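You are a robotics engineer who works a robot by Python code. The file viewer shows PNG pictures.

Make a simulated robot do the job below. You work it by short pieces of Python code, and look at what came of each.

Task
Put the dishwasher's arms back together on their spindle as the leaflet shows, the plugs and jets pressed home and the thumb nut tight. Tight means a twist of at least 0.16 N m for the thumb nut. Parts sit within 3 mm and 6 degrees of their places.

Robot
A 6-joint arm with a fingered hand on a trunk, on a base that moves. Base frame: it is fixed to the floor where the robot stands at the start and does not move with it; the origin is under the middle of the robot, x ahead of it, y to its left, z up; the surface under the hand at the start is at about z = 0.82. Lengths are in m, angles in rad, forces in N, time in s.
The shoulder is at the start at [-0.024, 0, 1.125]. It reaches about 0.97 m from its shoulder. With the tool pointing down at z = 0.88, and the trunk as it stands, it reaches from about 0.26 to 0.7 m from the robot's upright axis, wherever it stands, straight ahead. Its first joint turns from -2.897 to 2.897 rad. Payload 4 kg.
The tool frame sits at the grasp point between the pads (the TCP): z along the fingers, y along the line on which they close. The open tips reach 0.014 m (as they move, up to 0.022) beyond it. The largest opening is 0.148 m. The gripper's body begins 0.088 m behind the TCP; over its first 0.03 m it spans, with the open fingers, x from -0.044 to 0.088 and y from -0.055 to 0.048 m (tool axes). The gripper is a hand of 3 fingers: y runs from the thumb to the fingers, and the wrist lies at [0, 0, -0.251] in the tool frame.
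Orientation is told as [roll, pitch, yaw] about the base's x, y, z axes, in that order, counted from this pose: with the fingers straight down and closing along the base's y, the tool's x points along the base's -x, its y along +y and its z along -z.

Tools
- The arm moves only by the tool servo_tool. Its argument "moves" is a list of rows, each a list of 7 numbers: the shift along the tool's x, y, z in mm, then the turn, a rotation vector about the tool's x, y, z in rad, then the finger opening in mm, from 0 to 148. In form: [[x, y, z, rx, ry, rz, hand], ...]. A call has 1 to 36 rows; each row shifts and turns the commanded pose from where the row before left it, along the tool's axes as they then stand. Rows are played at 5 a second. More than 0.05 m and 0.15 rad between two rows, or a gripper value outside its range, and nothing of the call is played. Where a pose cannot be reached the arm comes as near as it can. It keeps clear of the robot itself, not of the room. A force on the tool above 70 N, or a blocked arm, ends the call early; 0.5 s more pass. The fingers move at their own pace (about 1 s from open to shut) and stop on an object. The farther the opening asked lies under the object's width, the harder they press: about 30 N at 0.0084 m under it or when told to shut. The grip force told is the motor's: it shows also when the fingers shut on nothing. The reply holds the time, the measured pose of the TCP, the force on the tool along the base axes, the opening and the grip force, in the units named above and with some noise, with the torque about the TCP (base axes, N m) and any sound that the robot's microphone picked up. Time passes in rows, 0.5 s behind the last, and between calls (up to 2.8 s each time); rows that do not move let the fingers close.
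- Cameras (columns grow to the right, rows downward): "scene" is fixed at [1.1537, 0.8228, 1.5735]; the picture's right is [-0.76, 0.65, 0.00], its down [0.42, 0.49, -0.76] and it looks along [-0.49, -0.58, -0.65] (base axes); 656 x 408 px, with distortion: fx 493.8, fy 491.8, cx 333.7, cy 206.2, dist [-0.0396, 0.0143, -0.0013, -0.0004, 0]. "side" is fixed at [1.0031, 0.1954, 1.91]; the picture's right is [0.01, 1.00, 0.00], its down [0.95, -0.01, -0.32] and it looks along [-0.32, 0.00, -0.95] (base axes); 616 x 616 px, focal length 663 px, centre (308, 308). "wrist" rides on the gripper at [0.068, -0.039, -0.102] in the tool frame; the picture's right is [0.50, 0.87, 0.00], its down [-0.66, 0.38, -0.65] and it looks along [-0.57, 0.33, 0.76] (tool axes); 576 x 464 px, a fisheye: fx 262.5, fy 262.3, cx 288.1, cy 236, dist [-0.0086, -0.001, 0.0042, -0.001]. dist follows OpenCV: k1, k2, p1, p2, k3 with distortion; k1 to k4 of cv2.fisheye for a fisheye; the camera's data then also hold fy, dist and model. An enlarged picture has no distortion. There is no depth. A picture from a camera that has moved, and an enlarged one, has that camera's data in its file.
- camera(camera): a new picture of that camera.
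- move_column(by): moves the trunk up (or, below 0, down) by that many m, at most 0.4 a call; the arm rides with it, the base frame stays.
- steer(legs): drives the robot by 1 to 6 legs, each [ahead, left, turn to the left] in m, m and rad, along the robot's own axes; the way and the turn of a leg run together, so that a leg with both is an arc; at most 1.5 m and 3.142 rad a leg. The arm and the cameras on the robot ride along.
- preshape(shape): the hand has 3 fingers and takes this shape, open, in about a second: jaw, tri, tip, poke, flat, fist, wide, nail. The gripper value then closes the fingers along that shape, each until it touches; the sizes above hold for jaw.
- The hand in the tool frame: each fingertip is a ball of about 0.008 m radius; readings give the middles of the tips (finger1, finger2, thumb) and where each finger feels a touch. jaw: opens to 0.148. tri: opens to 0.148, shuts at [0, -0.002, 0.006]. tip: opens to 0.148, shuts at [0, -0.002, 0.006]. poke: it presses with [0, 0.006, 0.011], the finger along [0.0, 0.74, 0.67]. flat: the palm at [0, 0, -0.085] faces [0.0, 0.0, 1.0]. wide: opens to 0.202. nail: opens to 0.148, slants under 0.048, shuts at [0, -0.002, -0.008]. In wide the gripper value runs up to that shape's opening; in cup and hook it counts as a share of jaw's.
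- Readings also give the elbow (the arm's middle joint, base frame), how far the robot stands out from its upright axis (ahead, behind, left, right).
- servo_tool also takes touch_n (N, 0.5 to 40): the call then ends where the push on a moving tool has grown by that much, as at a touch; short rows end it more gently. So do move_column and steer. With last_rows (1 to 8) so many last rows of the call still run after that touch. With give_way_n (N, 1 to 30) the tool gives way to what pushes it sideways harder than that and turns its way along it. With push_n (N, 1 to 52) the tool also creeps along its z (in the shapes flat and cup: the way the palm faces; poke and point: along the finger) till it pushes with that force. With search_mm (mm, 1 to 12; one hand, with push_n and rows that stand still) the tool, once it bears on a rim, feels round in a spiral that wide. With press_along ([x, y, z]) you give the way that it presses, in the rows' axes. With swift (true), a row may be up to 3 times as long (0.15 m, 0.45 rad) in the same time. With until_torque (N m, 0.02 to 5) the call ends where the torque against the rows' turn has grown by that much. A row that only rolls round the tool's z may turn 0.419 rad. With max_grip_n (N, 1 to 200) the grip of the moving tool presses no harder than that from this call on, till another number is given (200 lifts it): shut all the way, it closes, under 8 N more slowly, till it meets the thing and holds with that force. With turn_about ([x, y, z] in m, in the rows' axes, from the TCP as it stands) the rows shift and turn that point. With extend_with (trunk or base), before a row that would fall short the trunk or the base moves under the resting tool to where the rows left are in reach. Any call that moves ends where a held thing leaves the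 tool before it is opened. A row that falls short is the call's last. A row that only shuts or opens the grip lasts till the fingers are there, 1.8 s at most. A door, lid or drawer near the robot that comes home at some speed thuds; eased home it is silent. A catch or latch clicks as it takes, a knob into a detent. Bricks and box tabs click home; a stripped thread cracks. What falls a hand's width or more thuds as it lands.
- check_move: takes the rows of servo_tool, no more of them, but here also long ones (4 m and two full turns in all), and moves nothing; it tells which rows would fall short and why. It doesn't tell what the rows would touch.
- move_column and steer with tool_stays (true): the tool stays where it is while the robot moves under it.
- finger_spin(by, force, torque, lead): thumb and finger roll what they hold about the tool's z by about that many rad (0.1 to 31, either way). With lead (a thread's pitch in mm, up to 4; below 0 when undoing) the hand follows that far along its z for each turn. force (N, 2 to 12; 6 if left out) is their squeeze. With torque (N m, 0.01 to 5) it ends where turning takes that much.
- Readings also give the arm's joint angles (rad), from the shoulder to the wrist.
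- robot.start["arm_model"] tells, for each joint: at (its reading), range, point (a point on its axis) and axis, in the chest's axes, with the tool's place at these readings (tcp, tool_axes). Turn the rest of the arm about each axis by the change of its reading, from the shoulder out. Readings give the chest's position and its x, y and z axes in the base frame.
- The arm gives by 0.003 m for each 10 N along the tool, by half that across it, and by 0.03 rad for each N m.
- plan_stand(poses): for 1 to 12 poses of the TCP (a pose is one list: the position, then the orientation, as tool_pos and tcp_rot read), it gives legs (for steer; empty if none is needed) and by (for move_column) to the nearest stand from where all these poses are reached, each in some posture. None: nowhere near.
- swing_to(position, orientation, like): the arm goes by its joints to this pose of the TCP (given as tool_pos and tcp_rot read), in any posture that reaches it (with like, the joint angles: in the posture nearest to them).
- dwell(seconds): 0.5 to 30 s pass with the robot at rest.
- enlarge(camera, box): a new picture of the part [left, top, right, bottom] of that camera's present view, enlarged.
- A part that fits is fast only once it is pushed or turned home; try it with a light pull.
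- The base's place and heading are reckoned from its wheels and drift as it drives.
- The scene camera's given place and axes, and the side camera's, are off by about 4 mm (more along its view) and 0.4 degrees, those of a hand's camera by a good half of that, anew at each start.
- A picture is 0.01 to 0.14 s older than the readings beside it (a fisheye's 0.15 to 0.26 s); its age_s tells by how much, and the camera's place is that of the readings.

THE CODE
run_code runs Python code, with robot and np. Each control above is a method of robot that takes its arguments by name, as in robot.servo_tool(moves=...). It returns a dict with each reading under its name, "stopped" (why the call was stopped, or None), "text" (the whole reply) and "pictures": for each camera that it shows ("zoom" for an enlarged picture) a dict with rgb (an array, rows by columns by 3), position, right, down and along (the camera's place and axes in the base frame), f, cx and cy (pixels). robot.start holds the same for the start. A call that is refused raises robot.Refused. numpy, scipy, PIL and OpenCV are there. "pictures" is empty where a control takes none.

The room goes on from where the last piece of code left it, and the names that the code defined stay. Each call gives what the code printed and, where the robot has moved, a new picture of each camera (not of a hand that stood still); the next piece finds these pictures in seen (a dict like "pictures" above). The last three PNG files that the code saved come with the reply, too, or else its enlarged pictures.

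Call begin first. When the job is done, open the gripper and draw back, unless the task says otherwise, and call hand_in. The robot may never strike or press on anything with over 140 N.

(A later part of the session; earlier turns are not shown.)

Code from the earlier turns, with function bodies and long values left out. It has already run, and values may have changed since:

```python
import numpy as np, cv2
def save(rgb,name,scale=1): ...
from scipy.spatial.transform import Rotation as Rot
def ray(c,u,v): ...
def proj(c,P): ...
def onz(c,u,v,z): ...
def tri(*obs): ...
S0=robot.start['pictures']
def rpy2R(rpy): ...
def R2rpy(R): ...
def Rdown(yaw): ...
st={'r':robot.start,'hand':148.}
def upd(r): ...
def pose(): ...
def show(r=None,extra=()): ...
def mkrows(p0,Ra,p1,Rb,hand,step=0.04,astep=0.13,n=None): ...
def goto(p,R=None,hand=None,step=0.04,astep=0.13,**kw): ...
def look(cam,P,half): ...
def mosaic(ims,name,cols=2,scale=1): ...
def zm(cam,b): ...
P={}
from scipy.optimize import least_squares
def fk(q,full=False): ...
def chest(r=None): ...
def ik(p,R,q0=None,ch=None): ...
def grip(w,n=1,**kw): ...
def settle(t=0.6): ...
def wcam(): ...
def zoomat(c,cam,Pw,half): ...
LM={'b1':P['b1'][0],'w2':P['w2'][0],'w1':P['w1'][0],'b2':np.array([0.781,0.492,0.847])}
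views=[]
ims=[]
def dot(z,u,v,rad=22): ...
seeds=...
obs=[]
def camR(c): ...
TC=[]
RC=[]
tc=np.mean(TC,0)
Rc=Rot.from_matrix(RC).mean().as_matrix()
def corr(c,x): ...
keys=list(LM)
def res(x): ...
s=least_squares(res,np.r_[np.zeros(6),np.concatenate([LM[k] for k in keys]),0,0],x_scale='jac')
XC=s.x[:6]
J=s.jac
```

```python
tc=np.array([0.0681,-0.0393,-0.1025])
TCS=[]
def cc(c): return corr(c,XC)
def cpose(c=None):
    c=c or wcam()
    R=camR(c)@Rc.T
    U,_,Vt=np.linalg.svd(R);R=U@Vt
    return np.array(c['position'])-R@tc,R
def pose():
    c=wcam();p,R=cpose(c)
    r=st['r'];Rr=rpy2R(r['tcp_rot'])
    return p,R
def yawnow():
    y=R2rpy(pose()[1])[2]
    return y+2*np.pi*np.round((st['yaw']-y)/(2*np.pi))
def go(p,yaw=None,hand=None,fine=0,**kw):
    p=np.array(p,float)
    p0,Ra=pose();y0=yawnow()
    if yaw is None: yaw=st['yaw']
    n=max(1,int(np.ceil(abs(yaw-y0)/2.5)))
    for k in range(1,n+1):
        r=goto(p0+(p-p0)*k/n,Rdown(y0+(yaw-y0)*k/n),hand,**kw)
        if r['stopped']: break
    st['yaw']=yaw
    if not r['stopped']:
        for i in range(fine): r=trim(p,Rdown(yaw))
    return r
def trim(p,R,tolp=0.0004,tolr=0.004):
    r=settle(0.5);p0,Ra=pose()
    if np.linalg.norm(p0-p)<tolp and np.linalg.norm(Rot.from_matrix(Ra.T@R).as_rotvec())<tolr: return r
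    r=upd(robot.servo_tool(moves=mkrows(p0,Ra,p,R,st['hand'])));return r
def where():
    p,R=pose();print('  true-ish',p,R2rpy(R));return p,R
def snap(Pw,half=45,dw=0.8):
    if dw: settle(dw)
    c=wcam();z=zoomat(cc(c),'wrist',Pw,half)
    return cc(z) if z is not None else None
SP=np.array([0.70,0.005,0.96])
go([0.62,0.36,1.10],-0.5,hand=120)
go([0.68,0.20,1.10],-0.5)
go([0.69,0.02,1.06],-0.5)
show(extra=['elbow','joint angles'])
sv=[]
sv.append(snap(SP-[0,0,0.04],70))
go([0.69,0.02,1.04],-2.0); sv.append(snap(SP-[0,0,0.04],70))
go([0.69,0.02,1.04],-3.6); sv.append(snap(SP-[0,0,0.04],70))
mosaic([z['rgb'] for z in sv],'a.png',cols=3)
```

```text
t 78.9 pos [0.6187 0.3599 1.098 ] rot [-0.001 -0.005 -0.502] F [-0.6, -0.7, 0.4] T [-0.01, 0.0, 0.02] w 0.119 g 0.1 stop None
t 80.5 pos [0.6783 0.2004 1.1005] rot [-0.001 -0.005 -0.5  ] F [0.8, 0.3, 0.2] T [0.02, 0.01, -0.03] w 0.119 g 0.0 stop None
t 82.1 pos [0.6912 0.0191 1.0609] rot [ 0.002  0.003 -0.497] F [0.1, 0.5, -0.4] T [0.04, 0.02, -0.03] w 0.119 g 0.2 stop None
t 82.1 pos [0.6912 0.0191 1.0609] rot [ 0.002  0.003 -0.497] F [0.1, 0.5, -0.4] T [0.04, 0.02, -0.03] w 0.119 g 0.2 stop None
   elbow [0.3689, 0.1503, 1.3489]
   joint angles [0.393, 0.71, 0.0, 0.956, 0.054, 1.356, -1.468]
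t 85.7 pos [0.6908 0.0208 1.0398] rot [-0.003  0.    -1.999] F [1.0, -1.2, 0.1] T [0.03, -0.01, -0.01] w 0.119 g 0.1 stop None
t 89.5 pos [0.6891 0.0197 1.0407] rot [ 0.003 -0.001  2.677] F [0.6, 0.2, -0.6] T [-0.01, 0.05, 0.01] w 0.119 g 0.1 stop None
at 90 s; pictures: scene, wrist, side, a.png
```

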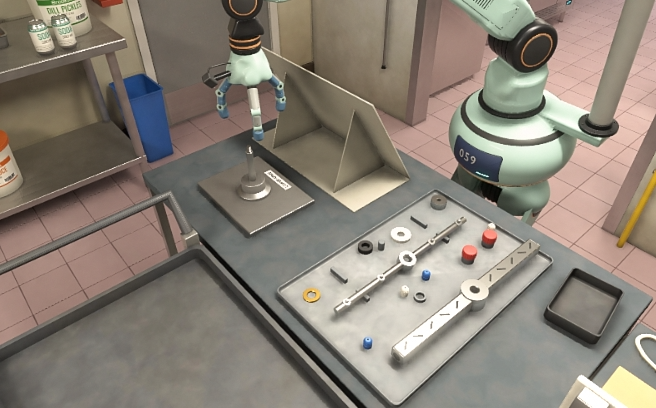

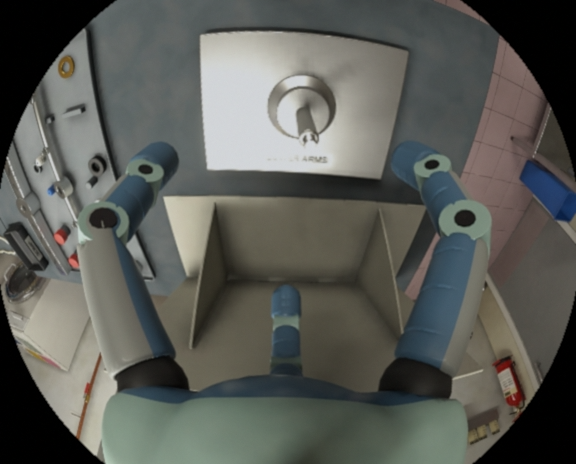

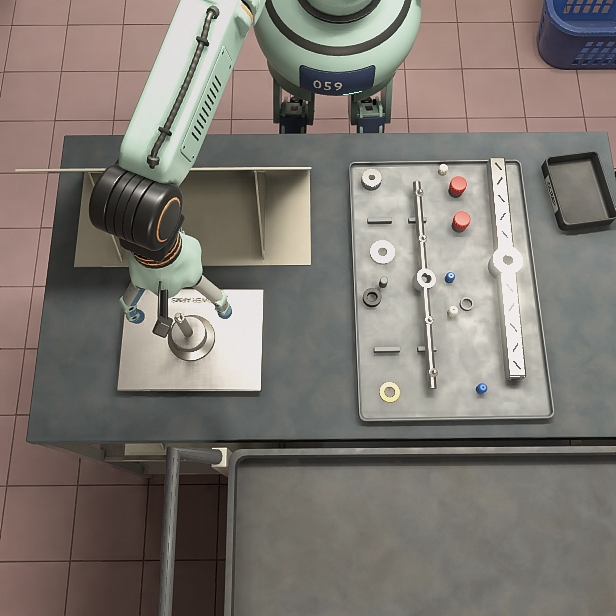

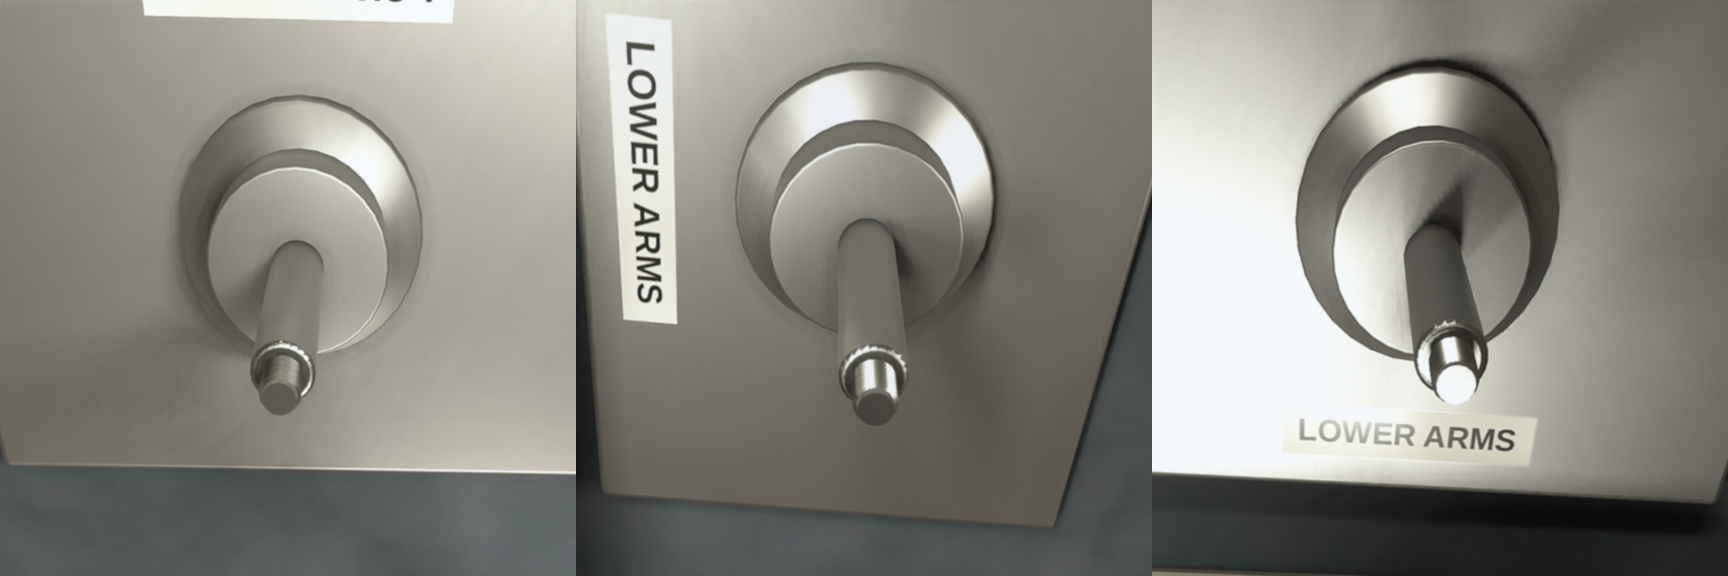

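```python
from scipy.ndimage import map_coordinates,gaussian_filter
def basis(n):
    n=np.array(n,float);n/=np.linalg.norm(n)
    a=np.cross(n,[0,1,0]) if abs(n[1])<0.8 else np.cross(n,[1,0,0]);a/=np.linalg.norm(a)
    return a,np.cross(n,a)
def circ(cen,r,n=(0,0,1),N=90):
    a,b=basis(n);t=np.linspace(0,2*np.pi,N,endpoint=False)
    return np.array(cen)+r*(np.outer(np.cos(t),a)+np.outer(np.sin(t),b))
def fitc(zs,cen,r,n=(0,0,1),fixz=False,fixr=False,win=(10,6,3,3),mask=None,sign=0):
    x=np.r_[cen,r].astype(float);x0=x.copy()
    ims=[gaussian_filter(z['rgb'].astype(float),(0.8,0.8,0)) for z in zs]
    for w in win:
        data=[]
        for z,im in zip(zs,ims):
            a=proj(z,circ(x[:3],x[3],n));t=np.roll(a,-1,0)-np.roll(a,1,0);nn=np.c_[t[:,1],-t[:,0]];nn/=np.linalg.norm(nn,axis=1)[:,None]
            nn*=np.sign(((a-a.mean(0))*nn).sum(1))[:,None]
            s=np.arange(-w-1,w+1.01,0.25);pts=a[:,None]+s[None,:,None]*nn[:,None]
            val=np.stack([map_coordinates(im[...,k],[pts[...,1],pts[...,0]],order=1,mode='nearest') for k in range(3)],-1)
            dv=val[:,8:]-val[:,:-8]
            g=np.linalg.norm(dv,axis=2) if sign==0 else np.maximum(sign*dv.sum(2)/1.7,0)
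            k=g.argmax(1);gm=g.max(1);ss=s[4:-4][k]
            wt=np.clip(gm/25,0,1)*(gm>6)
            if mask is not None: wt=wt*mask(z,circ(x[:3],x[3],n))
            data.append((z,a+ss[:,None]*nn,nn,wt))
        def f(y):
            o=[(((proj(z,circ(y[:3],y[3],n))-e)*nn).sum(1))*wt for z,e,nn,wt in data]
            return np.r_[np.concatenate(o),((y[:3]-x0[:3])@np.array(n))*(1e7 if fixz else 10),(y[3]-x0[3])*(1e7 if fixr else 10)]
        x=least_squares(f,x,loss='cauchy',f_scale=1.0,x_scale=1e-3).x
    e=f(x)[:-2];return x,round(float(np.median(np.abs(e[e!=0]))),2)
def over(z,circles=(),pts=(),lines=()):
    im=np.ascontiguousarray(z['rgb'].copy())
    for cdef in circles:
        x=cdef[0] if isinstance(cdef,tuple) else cdef; n=cdef[1] if isinstance(cdef,tuple) else (0,0,1)
        for u,v in proj(z,circ(x[:3],x[3],n,48)):
            if abs(u)<5000 and abs(v)<5000: cv2.circle(im,(int(u*16),int(v*16)),16,(0,255,0),-1,cv2.LINE_AA,4)
    for p in pts:
        u,v=proj(z,p)[0]
        if abs(u)<5000 and abs(v)<5000: cv2.drawMarker(im,(int(round(u)),int(round(v))),(255,0,255),cv2.MARKER_CROSS,12,1)
    for a,b in lines:
        q=proj(z,np.linspace(a,b,20));cv2.polylines(im,[np.int32(q*16)],False,(255,255,0),1,cv2.LINE_AA,4)
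    return im
top=tri((sv[0],279,397),(sv[1],300,407),(sv[2],306,385));print(top)
boss=tri((sv[0],297,258),(sv[1],290,238),(sv[2],281,250));print(boss)
sh=tri((sv[0],283,374),(sv[1],298,379),(sv[2],299,362));print(sh)
ct=fitc(sv,top[0],0.004);print('top',ct)
cb=fitc(sv,boss[0],0.025);print('boss',cb)
cs=fitc(sv,sh[0],0.007,win=(4,3,2));print('shoulder',cs)
mosaic([over(z,[ct[0],cb[0],cs[0]]) for z in sv],'a.png',cols=3)
c=cc(seen['wrist'])
for u,v in [(202,34),(409,50),(382,179),(207,169)]: print(onz(c,u,v,0.828))
for u,v in [(217,203),(379,208),(165,197),(425,205)]: print('stand',onz(c,u,v,0.82))
```

```text
(array([0.7025, 0.0024, 0.9621]), [0.0003, 0.0009, 0.0007])
(array([0.7026, 0.0019, 0.8617]), [0.0004, 0.0011, 0.0008])
(array([0.7024, 0.0027, 0.9496]), [0.0003, 0.0008, 0.0005])
top (array([0.7024, 0.0027, 0.9631, 0.004 ]), 0.78)
boss (array([0.7025, 0.0024, 0.8687, 0.0275]), 0.53)
shoulder (array([0.7026, 0.0029, 0.9497, 0.0069]), 1.09)
[0.7919 0.1198 0.828 ]
[ 0.7943 -0.119   0.828 ]
[ 0.6113 -0.1207  0.828 ]
[0.6124 0.123  0.828 ]
stand [0.5509 0.1162 0.82  ]
stand [ 0.556  -0.1333  0.82  ]
stand [0.5608 0.2009 0.82  ]
stand [ 0.5695 -0.2145  0.82  ]
at 90 s; pictures: a.png
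```

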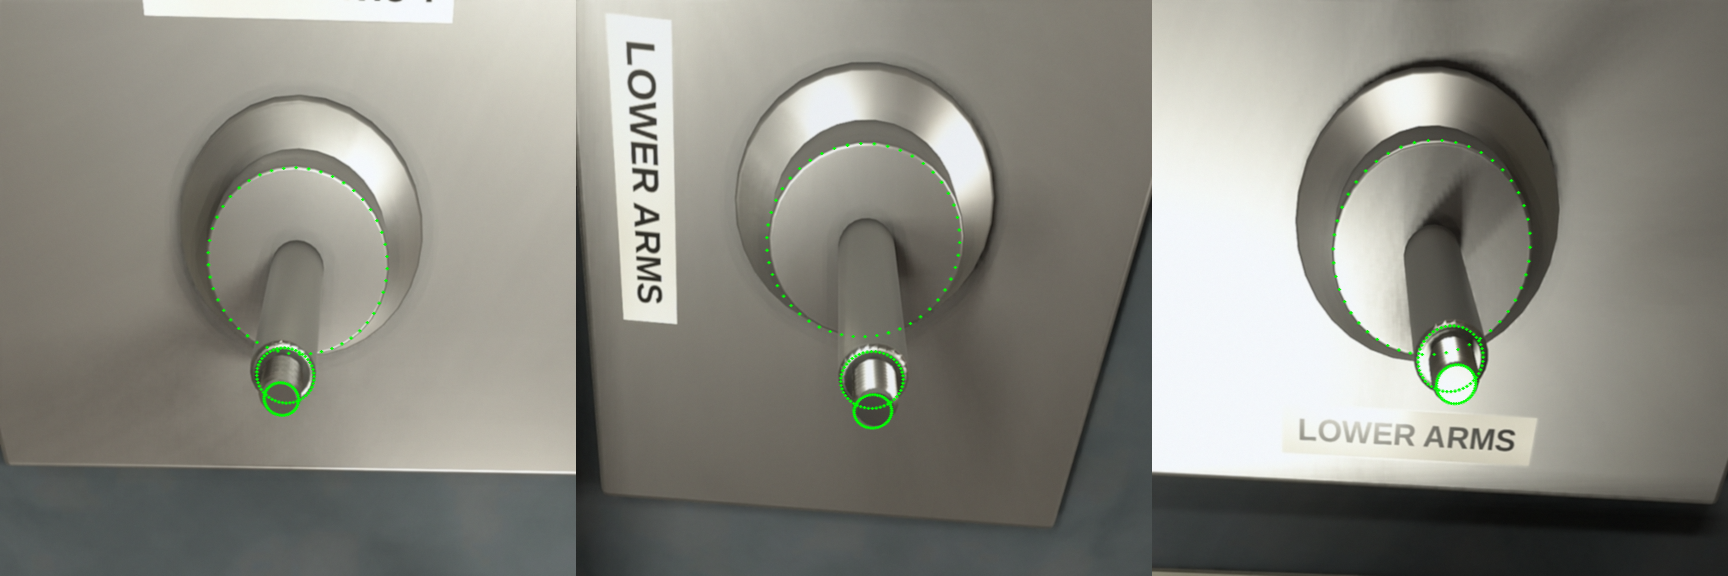

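```python
SP=np.array([0.7025,0.0025])
go([0.69,0.20,1.08],-2.6)
go([0.56,0.34,1.0],-2.6)
off=np.array([-0.003,0.003,-0.004])
PV={k:[] for k in ('washer','spacer','peg','nut','rhub')}
for p,yaw in (([0.56,0.34,0.93],-2.6),([0.56,0.34,0.93],-0.5),([0.54,0.34,0.93],0.9)):
    go(p,yaw);settle(0.8)
    for k in PV: PV[k].append(snap(P[k][0]+off,55,0))
fw=fitc(PV['washer'],P['washer'][0]+off,0.0217,win=(16,8,3,3));fwi=fitc(PV['washer'],fw[0][:3],0.0085,win=(6,3,3));print(fw,fwi)
ims=[over(z,[fw[0],fwi[0]]) for z in PV['washer']]+[z['rgb'] if z is not None else np.zeros((576,576,3),np.uint8) for z in PV['spacer']]
mosaic(ims,'a.png',cols=3)
```

```text
t 92.3 pos [0.6887 0.2005 1.0809] rot [ 0.005  0.003 -2.598] F [-0.8, -0.3, 0.4] T [-0.01, 0.02, -0.01] w 0.119 g 0.1 stop None
t 94.0 pos [0.5553 0.3387 1.0013] rot [-0.001  0.    -2.601] F [-0.7, -0.6, -0.5] T [0.02, -0.02, 0.0] w 0.119 g 0.1 stop None
t 94.9 pos [0.5598 0.3419 0.9281] rot [-0.003 -0.002 -2.601] F [0.6, 0.1, -0.1] T [0.0, -0.01, 0.03] w 0.119 g 0.0 stop None
t 99.5 pos [0.5597 0.3413 0.9308] rot [ 0.002  0.001 -0.496] F [0.5, 0.2, 0.2] T [0.02, -0.02, -0.02] w 0.119 g 0.0 stop None
t 102.8 pos [0.5391 0.3424 0.9289] rot [-0.002  0.005  0.911] F [0.2, -0.6, 0.3] T [0.01, 0.02, 0.03] w 0.119 g 0.0 stop None
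(array([0.54  , 0.3299, 0.8297, 0.022 ]), 0.73) (array([0.5401, 0.3299, 0.8293, 0.0084]), 0.74)
at 104 s; pictures: scene, wrist, side, a.png
```

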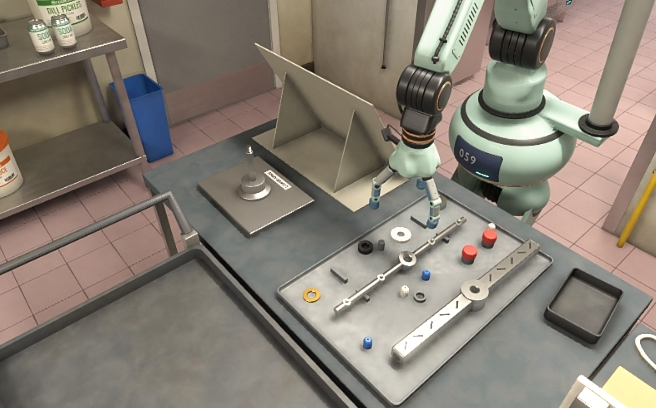

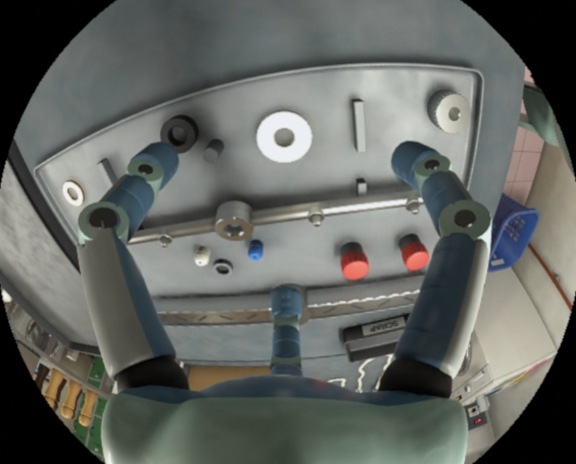

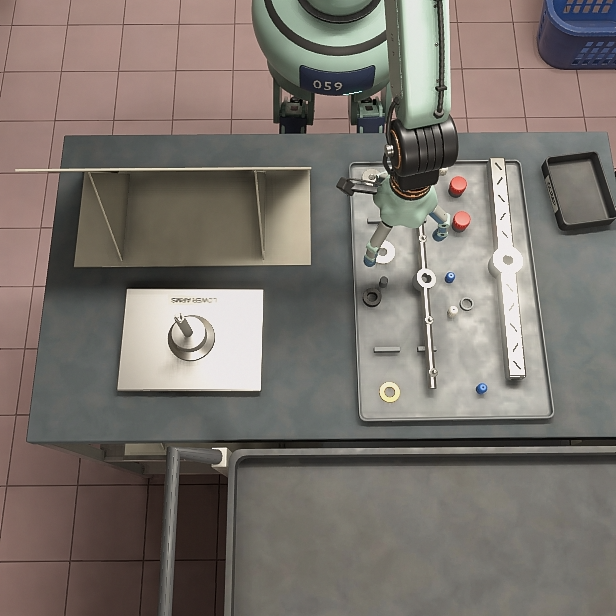

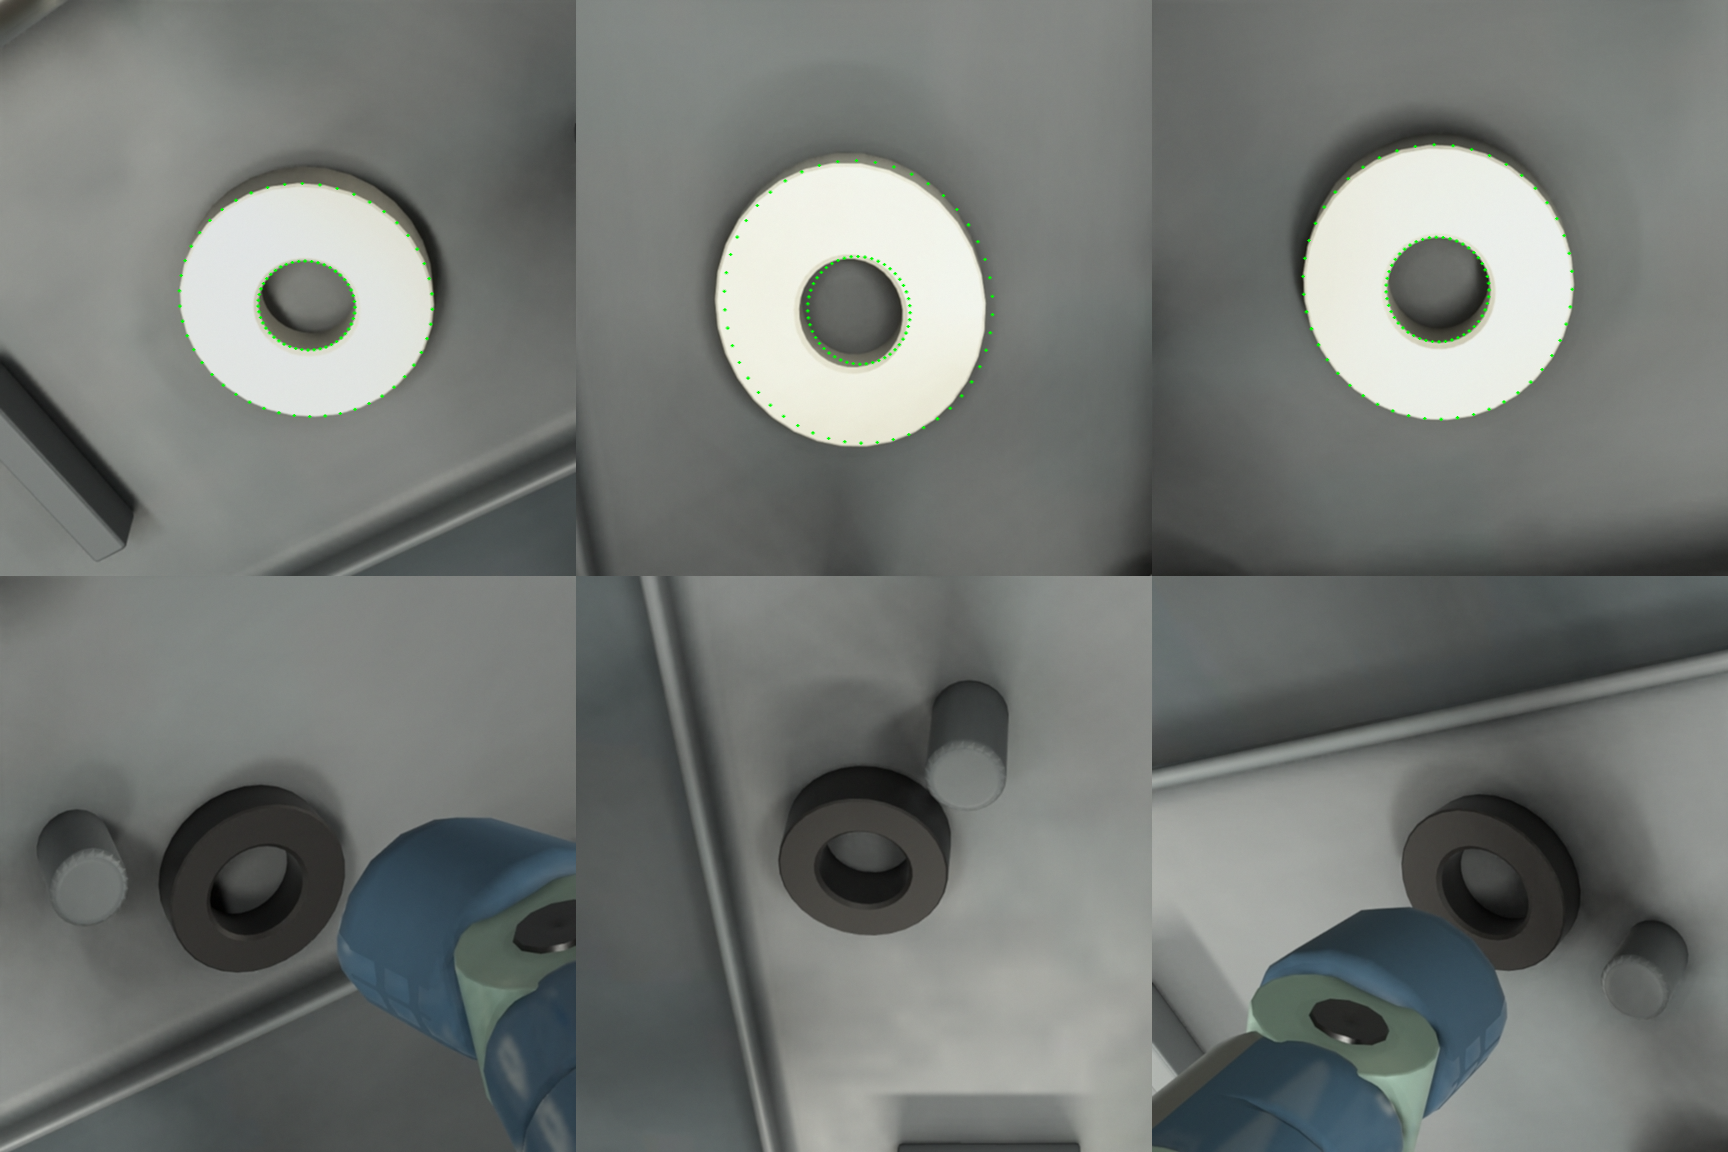

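```python
fs=fitc(PV['spacer'][:2],[0.6245,0.309,0.836],0.0155,win=(16,8,3,3));print('spacer',fs)
go([0.54,0.33,0.90],-0.5,hand=56)
ims=[]
def zfix(cam,Pw,half):
    c=S0[cam];return zoomat(c,cam,Pw,half)
for sh,w in (('jaw',54),('nail',54),('nail',48)):
    if st['r']['shape']!=sh: upd(robot.preshape(shape=sh))
    r=grip(w,3);r=settle(0.5);print(sh,r['width'],r['fingertips'])
    p,R=pose()
    ims.append(zfix('scene',p+[0,0,0.02],55)['rgb']); ims.append(snap(p,90,0)['rgb'])
mosaic(ims[0::2]+ims[1::2],'a.png',cols=3)
```

```text
spacer (array([0.6263, 0.3089, 0.834 , 0.016 ]), 0.47)
t 106.2 pos [0.5392 0.3315 0.8994] rot [ 0.003 -0.001 -0.497] F [0.5, 0.1, -0.5] T [0.02, 0.0, -0.02] w 0.0551 g 0.1 stop None
jaw 0.0537 [[0.0307, 0.0173, 0.0061], [-0.0303, 0.0177, 0.0055], [0.0, -0.0359, 0.006]]
nail 0.0534 [[0.0305, 0.0169, -0.0051], [-0.0297, 0.0171, -0.0053], [-0.0002, -0.0346, -0.0053]]
nail 0.0487 [[0.0275, 0.0156, -0.0085], [-0.0283, 0.0166, -0.009], [0.0002, -0.0325, -0.0085]]
at 113 s; pictures: scene, wrist, side, a.png
```

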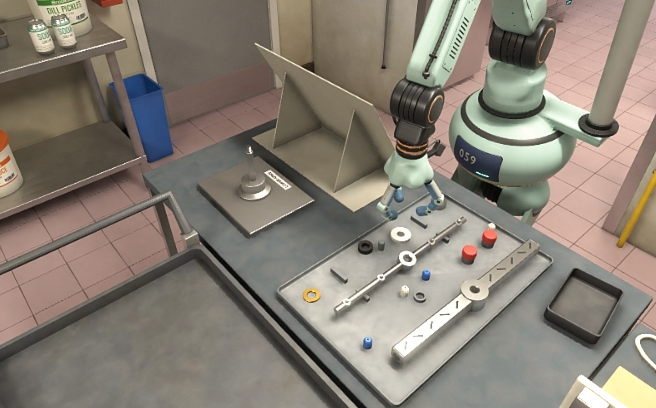

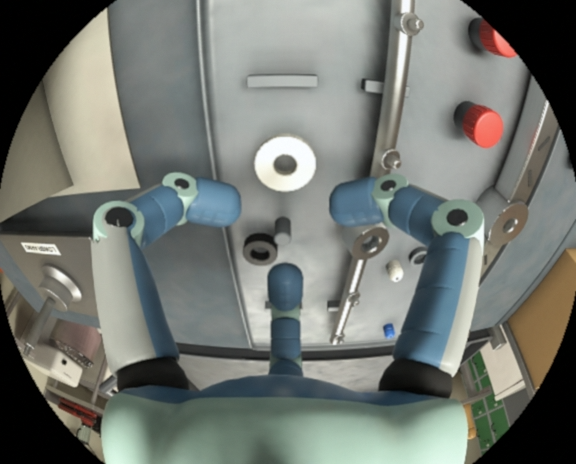

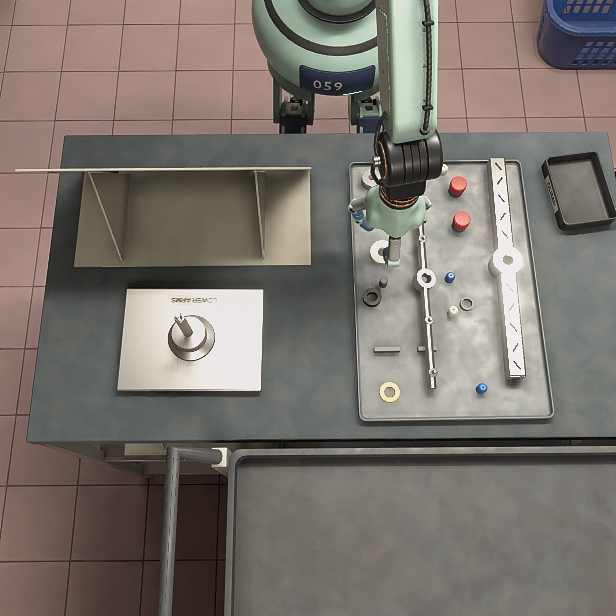

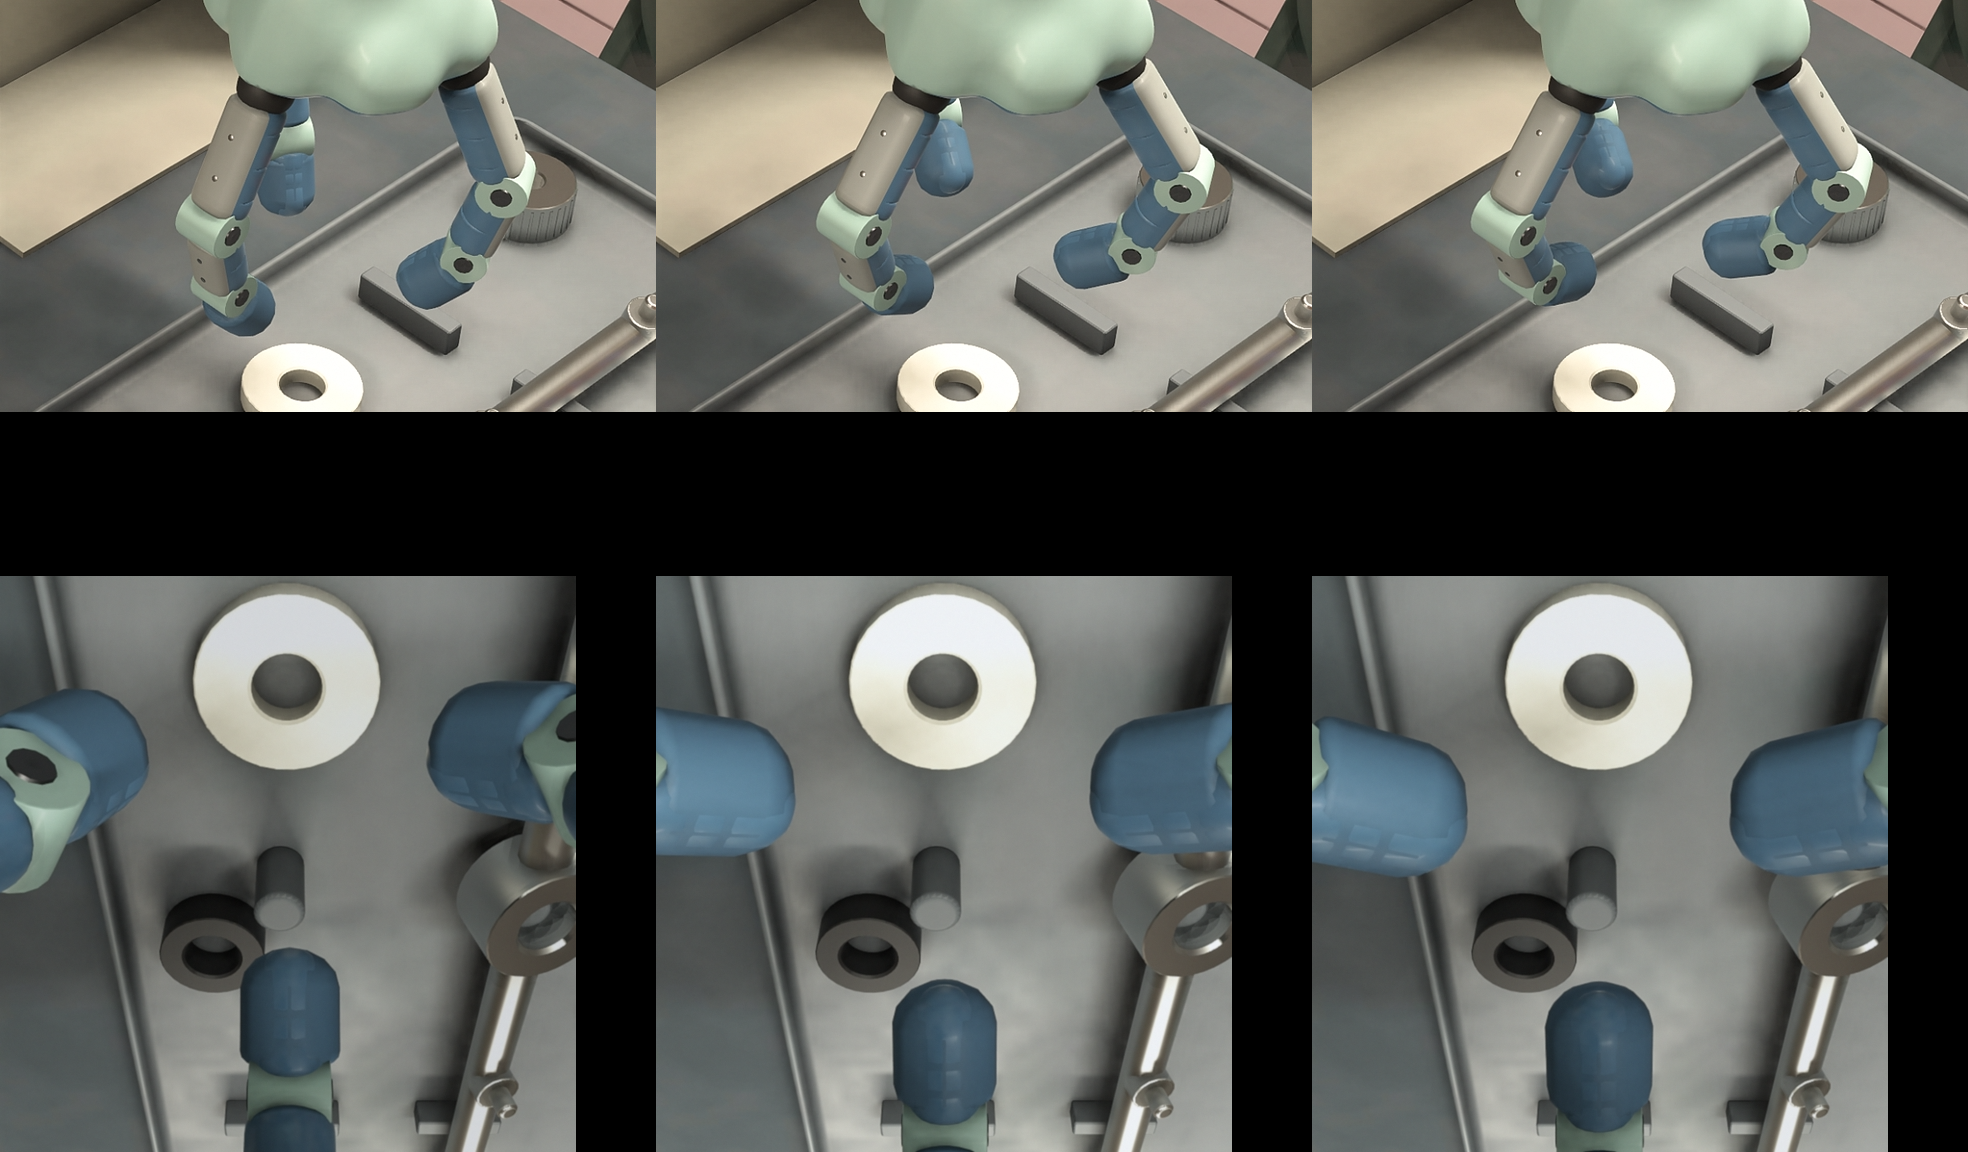

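```python
upd(robot.preshape(shape='jaw'));st['hand']=54
go([0.54,0.33,0.865],0.0,hand=54,fine=1)
z=snap([0.54,0.33,0.83],70);f=fitc([z],[0.54,0.33,0.8297],0.022,fixz=True);print(f);p,R=where()
def down(dz,touch=3,step=0.004,**kw):
    p,R=pose()
    r=goto(p+[0,0,-dz],R,step=step,touch_n=touch,**kw);return r
def rel(d,step=0.02,**kw):
    p,R=pose()
    return goto(p+np.array(d,float),R,step=step,**kw)
go([f[0][0],f[0][1],0.845],0.0,fine=1);where()
r=down(0.012,3,0.002);print(r['text']);where()
z=snap([0.54,0.33,0.83],90);save(z['rgb'],'a.png')
save(zfix('scene',[0.54,0.33,0.84],55)['rgb'],'b.png')
```

```text
t 115.3 pos [0.5398 0.3299 0.8664] rot [-0.001 -0.003  0.001] F [0.7, 0.3, 1.0] T [0.03, 0.0, 0.0] w 0.088 g 0.1 stop None
(array([0.5428, 0.3283, 0.8297, 0.0235]), 0.28)
  true-ish [0.5377 0.3288 0.8636] [-0.0013 -0.0025 -0.0046]
t 117.9 pos [0.5418 0.3299 0.8469] rot [0.003 0.007 0.008] F [-0.1, 0.7, 3.3] T [0.06, 0.11, -0.01] w 0.0538 g 0.1 stop None
  true-ish [0.5441 0.3276 0.8474] [-0.0009  0.0035 -0.0017]
t 120.5 pos [0.5437 0.3292 0.8461] rot [-0.002  0.001 -0.001] F [0.0, -0.3, 4.9] T [0.06, 0.08, 0.01] w 0.0525 g 0.1 stop stopped in row 2: the force on the tool changed by as much as was asked; the commanded pose now lies on the row's line, as far along as the tool got
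clock: 120.5
tool_pos: [0.5437, 0.3292, 0.8461]
tcp_rot: [-0.002, 0.001, -0.001]
wrist_force: [0.0, -0.3, 4.9]
wrist_torque: [0.06, 0.08, 0.01]
width: 0.0525
gripper_force: 0.1
shape: jaw
fingertips: [[0.0299, 0.0166, 0.0058], [-0.0298, 0.0164, 0.0053], [-0.0003, -0.0351, 0.0063]]
touch: [[0.0309, 0.0143, 0.0151], -, -]
joint angles: [-0.161, 0.571, 0.0, 1.96, -0.049, 0.482, -1.36]
elbow: [0.3542, 0.2897, 1.3857]
joints allow a turn about the tool's z of: [4.363, -1.571]
trunk travel left (down, up): [-0.275, 0.042]
robot x, y, heading: [0.1103, 0.2522, 0.001]
stands out: [0.5, 0.278, 0.33, 0.26]
chest position: [0.0566, 0.2512, 1.1287]
chest axes: [[0.9912, 0.0057, -0.132], [-0.0057, 1.0, 0.0001], [0.132, 0.0007, 0.9912]]
stopped in row 2: the force on the tool changed by as much as was asked; the commanded pose now lies on the row's line, as far along as the tool got
  true-ish [0.5444 0.3276 0.8479] [-0.0021  0.0013 -0.0016]
at 122 s; pictures: scene, wrist, side, a.png, b.png
```

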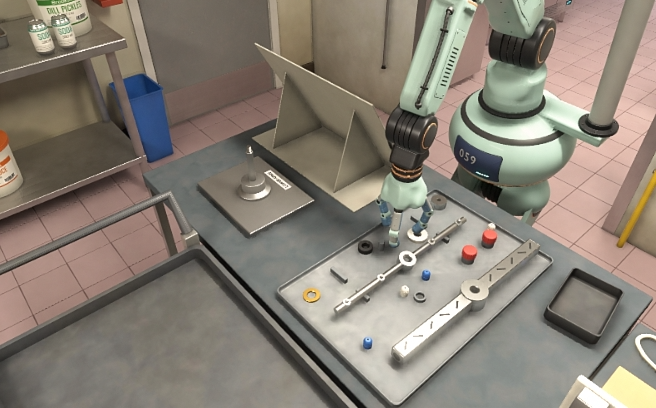

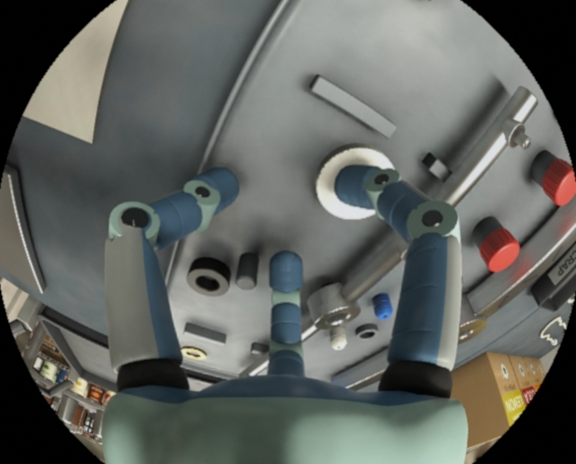

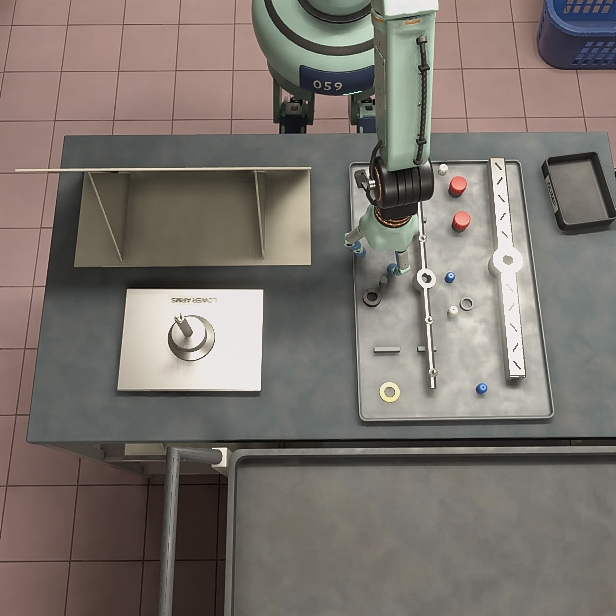

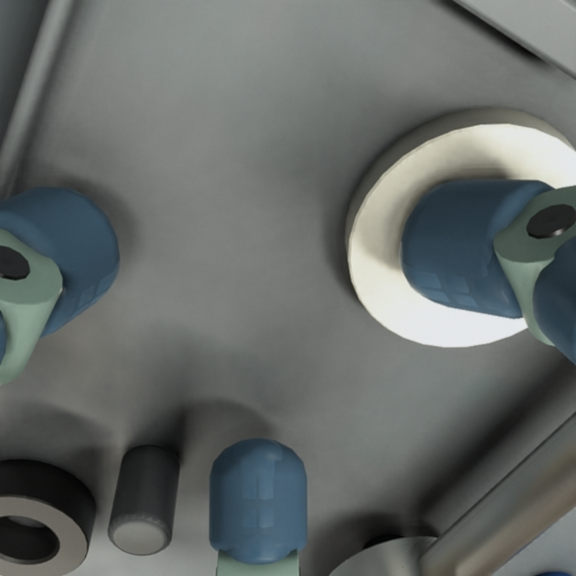

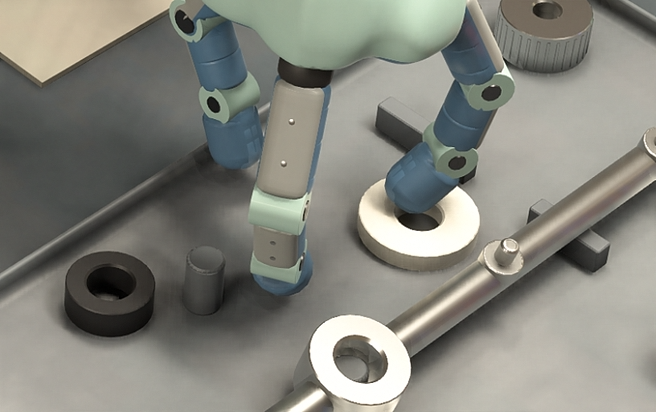

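```python
r=rel([0,0,0.02],step=0.005)
za=snap([0.52,0.34,0.83],80);where()
r=rel([0,0,0.04],step=0.01)
zb=snap([0.52,0.34,0.83],70);where()
def blob(z,fn,seed=None):
    m=fn(z['rgb'].astype(int)).astype(np.uint8)
    n,lab,stt,cen=cv2.connectedComponentsWithStats(m)
    k=1+np.argmax(stt[1:,4]);return cen[k]
u,v=blob(zb,lambda a:a.min(2)>200)
g=onz(zb,u,v,0.83);f=fitc([zb],g,0.022,fixz=True,win=(16,8,3,3));print(g,f)
mosaic([over(za,[f[0]]),over(zb,[f[0]])],'a.png')
```

```text
t 123.0 pos [0.5426 0.3271 0.8669] rot [-0.003 -0.003 -0.002] F [-0.6, 0.1, 0.3] T [0.01, 0.02, -0.01] w 0.0535 g 0.0 stop None
  true-ish [0.5434 0.3271 0.8679] [-0.0035 -0.0034 -0.0031]
t 125.3 pos [0.5422 0.3284 0.9072] rot [-0.003 -0.003 -0.002] F [-0.7, -1.0, -0.6] T [0.01, -0.02, -0.02] w 0.0535 g 0.1 stop None
  true-ish [0.5426 0.3281 0.9063] [-0.0032 -0.0014 -0.0024]
[0.5095 0.3538 0.83  ] (array([0.5126, 0.3545, 0.83  , 0.0221]), 0.24)
at 126 s; pictures: scene, wrist, side, a.png
```

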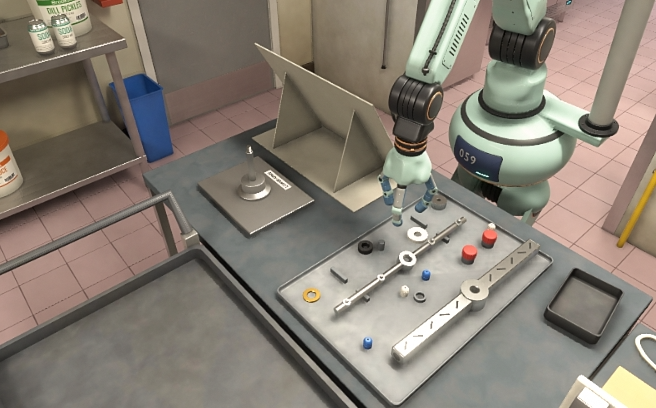

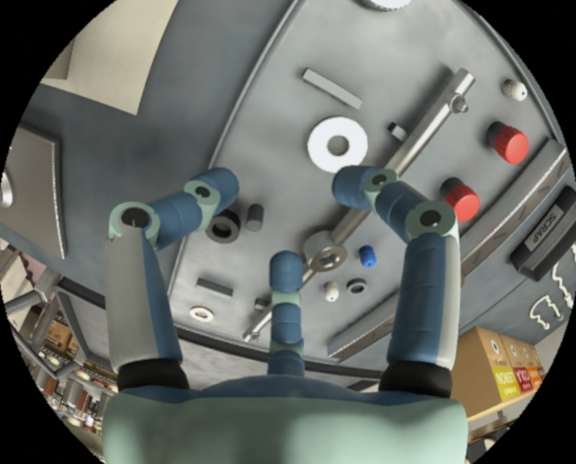

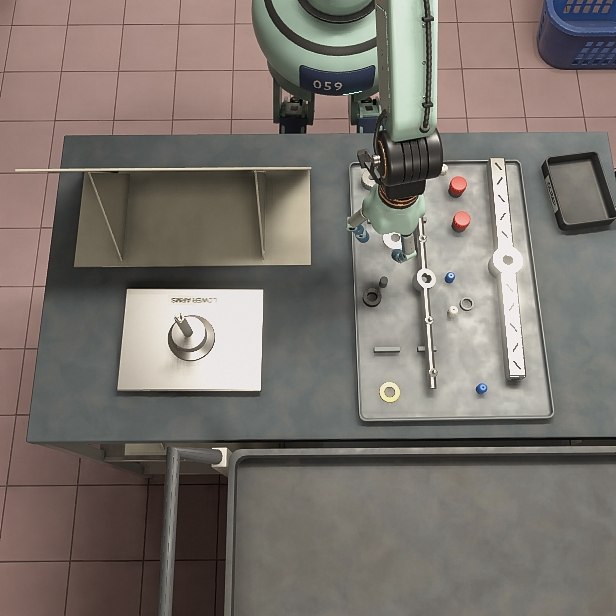

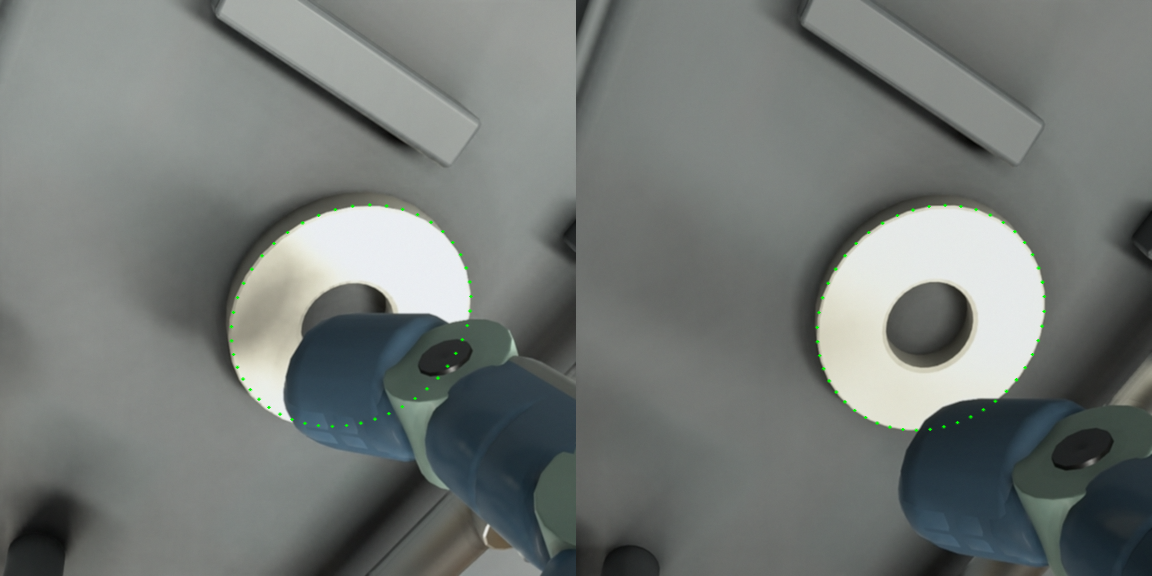

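```python
WP=f[0][:2].copy()
def toolcam(c):
    # corrected camera expressed in the tool frame
    d=dict(c);R=Rc;d['position']=tc.copy();d['right'],d['down'],d['along']=R.T
    return corr(d,XC)
ct_=toolcam(seen['wrist'])
def onplane(c,u,v,p0,n):
    o,d=ray(c,u,v);n=np.array(n,float);return o+d*((np.array(p0)-o)@n)/(d@n)
for nm,(u,v) in {'distal54':(202,191),'mid54':(133,218),'distal148':(127,161),'mid148':(117,217),'distal0':(257,213),'mid0':(194,235),'distal nail48':(178,183),'mid nail48':(118,217)}.items():
    print(nm,onplane(ct_,u,v,[0.009,0,0],[1,0,0]))
rv=[]
for p,yaw in (([0.55,0.39,0.95],0.0),([0.55,0.39,0.95],-2.1),([0.64,0.39,0.95],-2.1),([0.64,0.39,0.95],0.0)):
    go(p,yaw,hand=148,step=0.02);settle(0.8)
    d={}
    for k,Pw in {'n1':[0.425,0.390,0.855],'n2':[0.512,0.395,0.855],'hub':[0.597,0.402,0.85],'n3':[0.68,0.404,0.855],'n4':[0.77,0.408,0.855]}.items():
        d[k]=snap(Pw,45,0)
    rv.append(d)
mosaic([cv2.resize(d[k]['rgb'],(288,288)) if d[k] is not None else np.zeros((288,288,3),np.uint8) for d in rv for k in d],'a.png',cols=5)
```

```text
distal54 [ 0.009  -0.0437 -0.0152]
mid54 [ 0.009  -0.0608 -0.044 ]
distal148 [ 0.009  -0.0782 -0.0167]
mid148 [ 0.009  -0.0656 -0.0464]
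distal0 [ 0.009  -0.0189 -0.0139]
mid0 [ 0.009  -0.0398 -0.0402]
distal nail48 [ 0.009  -0.054  -0.0167]
mid nail48 [ 0.009  -0.0653 -0.0462]
t 127.3 pos [0.5494 0.3902 0.951 ] rot [-0.004 -0.003 -0.002] F [-0.5, -0.2, -0.1] T [0.01, 0.0, 0.01] w 0.1478 g 0.1 stop None
t 131.9 pos [0.5508 0.3901 0.9485] rot [-0.005  0.002 -2.099] F [-0.1, 0.8, 0.4] T [-0.01, -0.04, -0.01] w 0.1472 g 0.0 stop None
t 134.0 pos [0.6411 0.3909 0.9519] rot [-0.003  0.    -2.095] F [1.4, -0.2, -0.1] T [0.02, -0.04, 0.02] w 0.1472 g 0.0 stop None
t 138.6 pos [0.6374 0.3924 0.9493] rot [ 0.003 -0.002  0.002] F [0.5, 0.3, -0.5] T [-0.02, -0.04, 0.01] w 0.1472 g 0.1 stop None
at 139 s; pictures: scene, wrist, side, a.png
```

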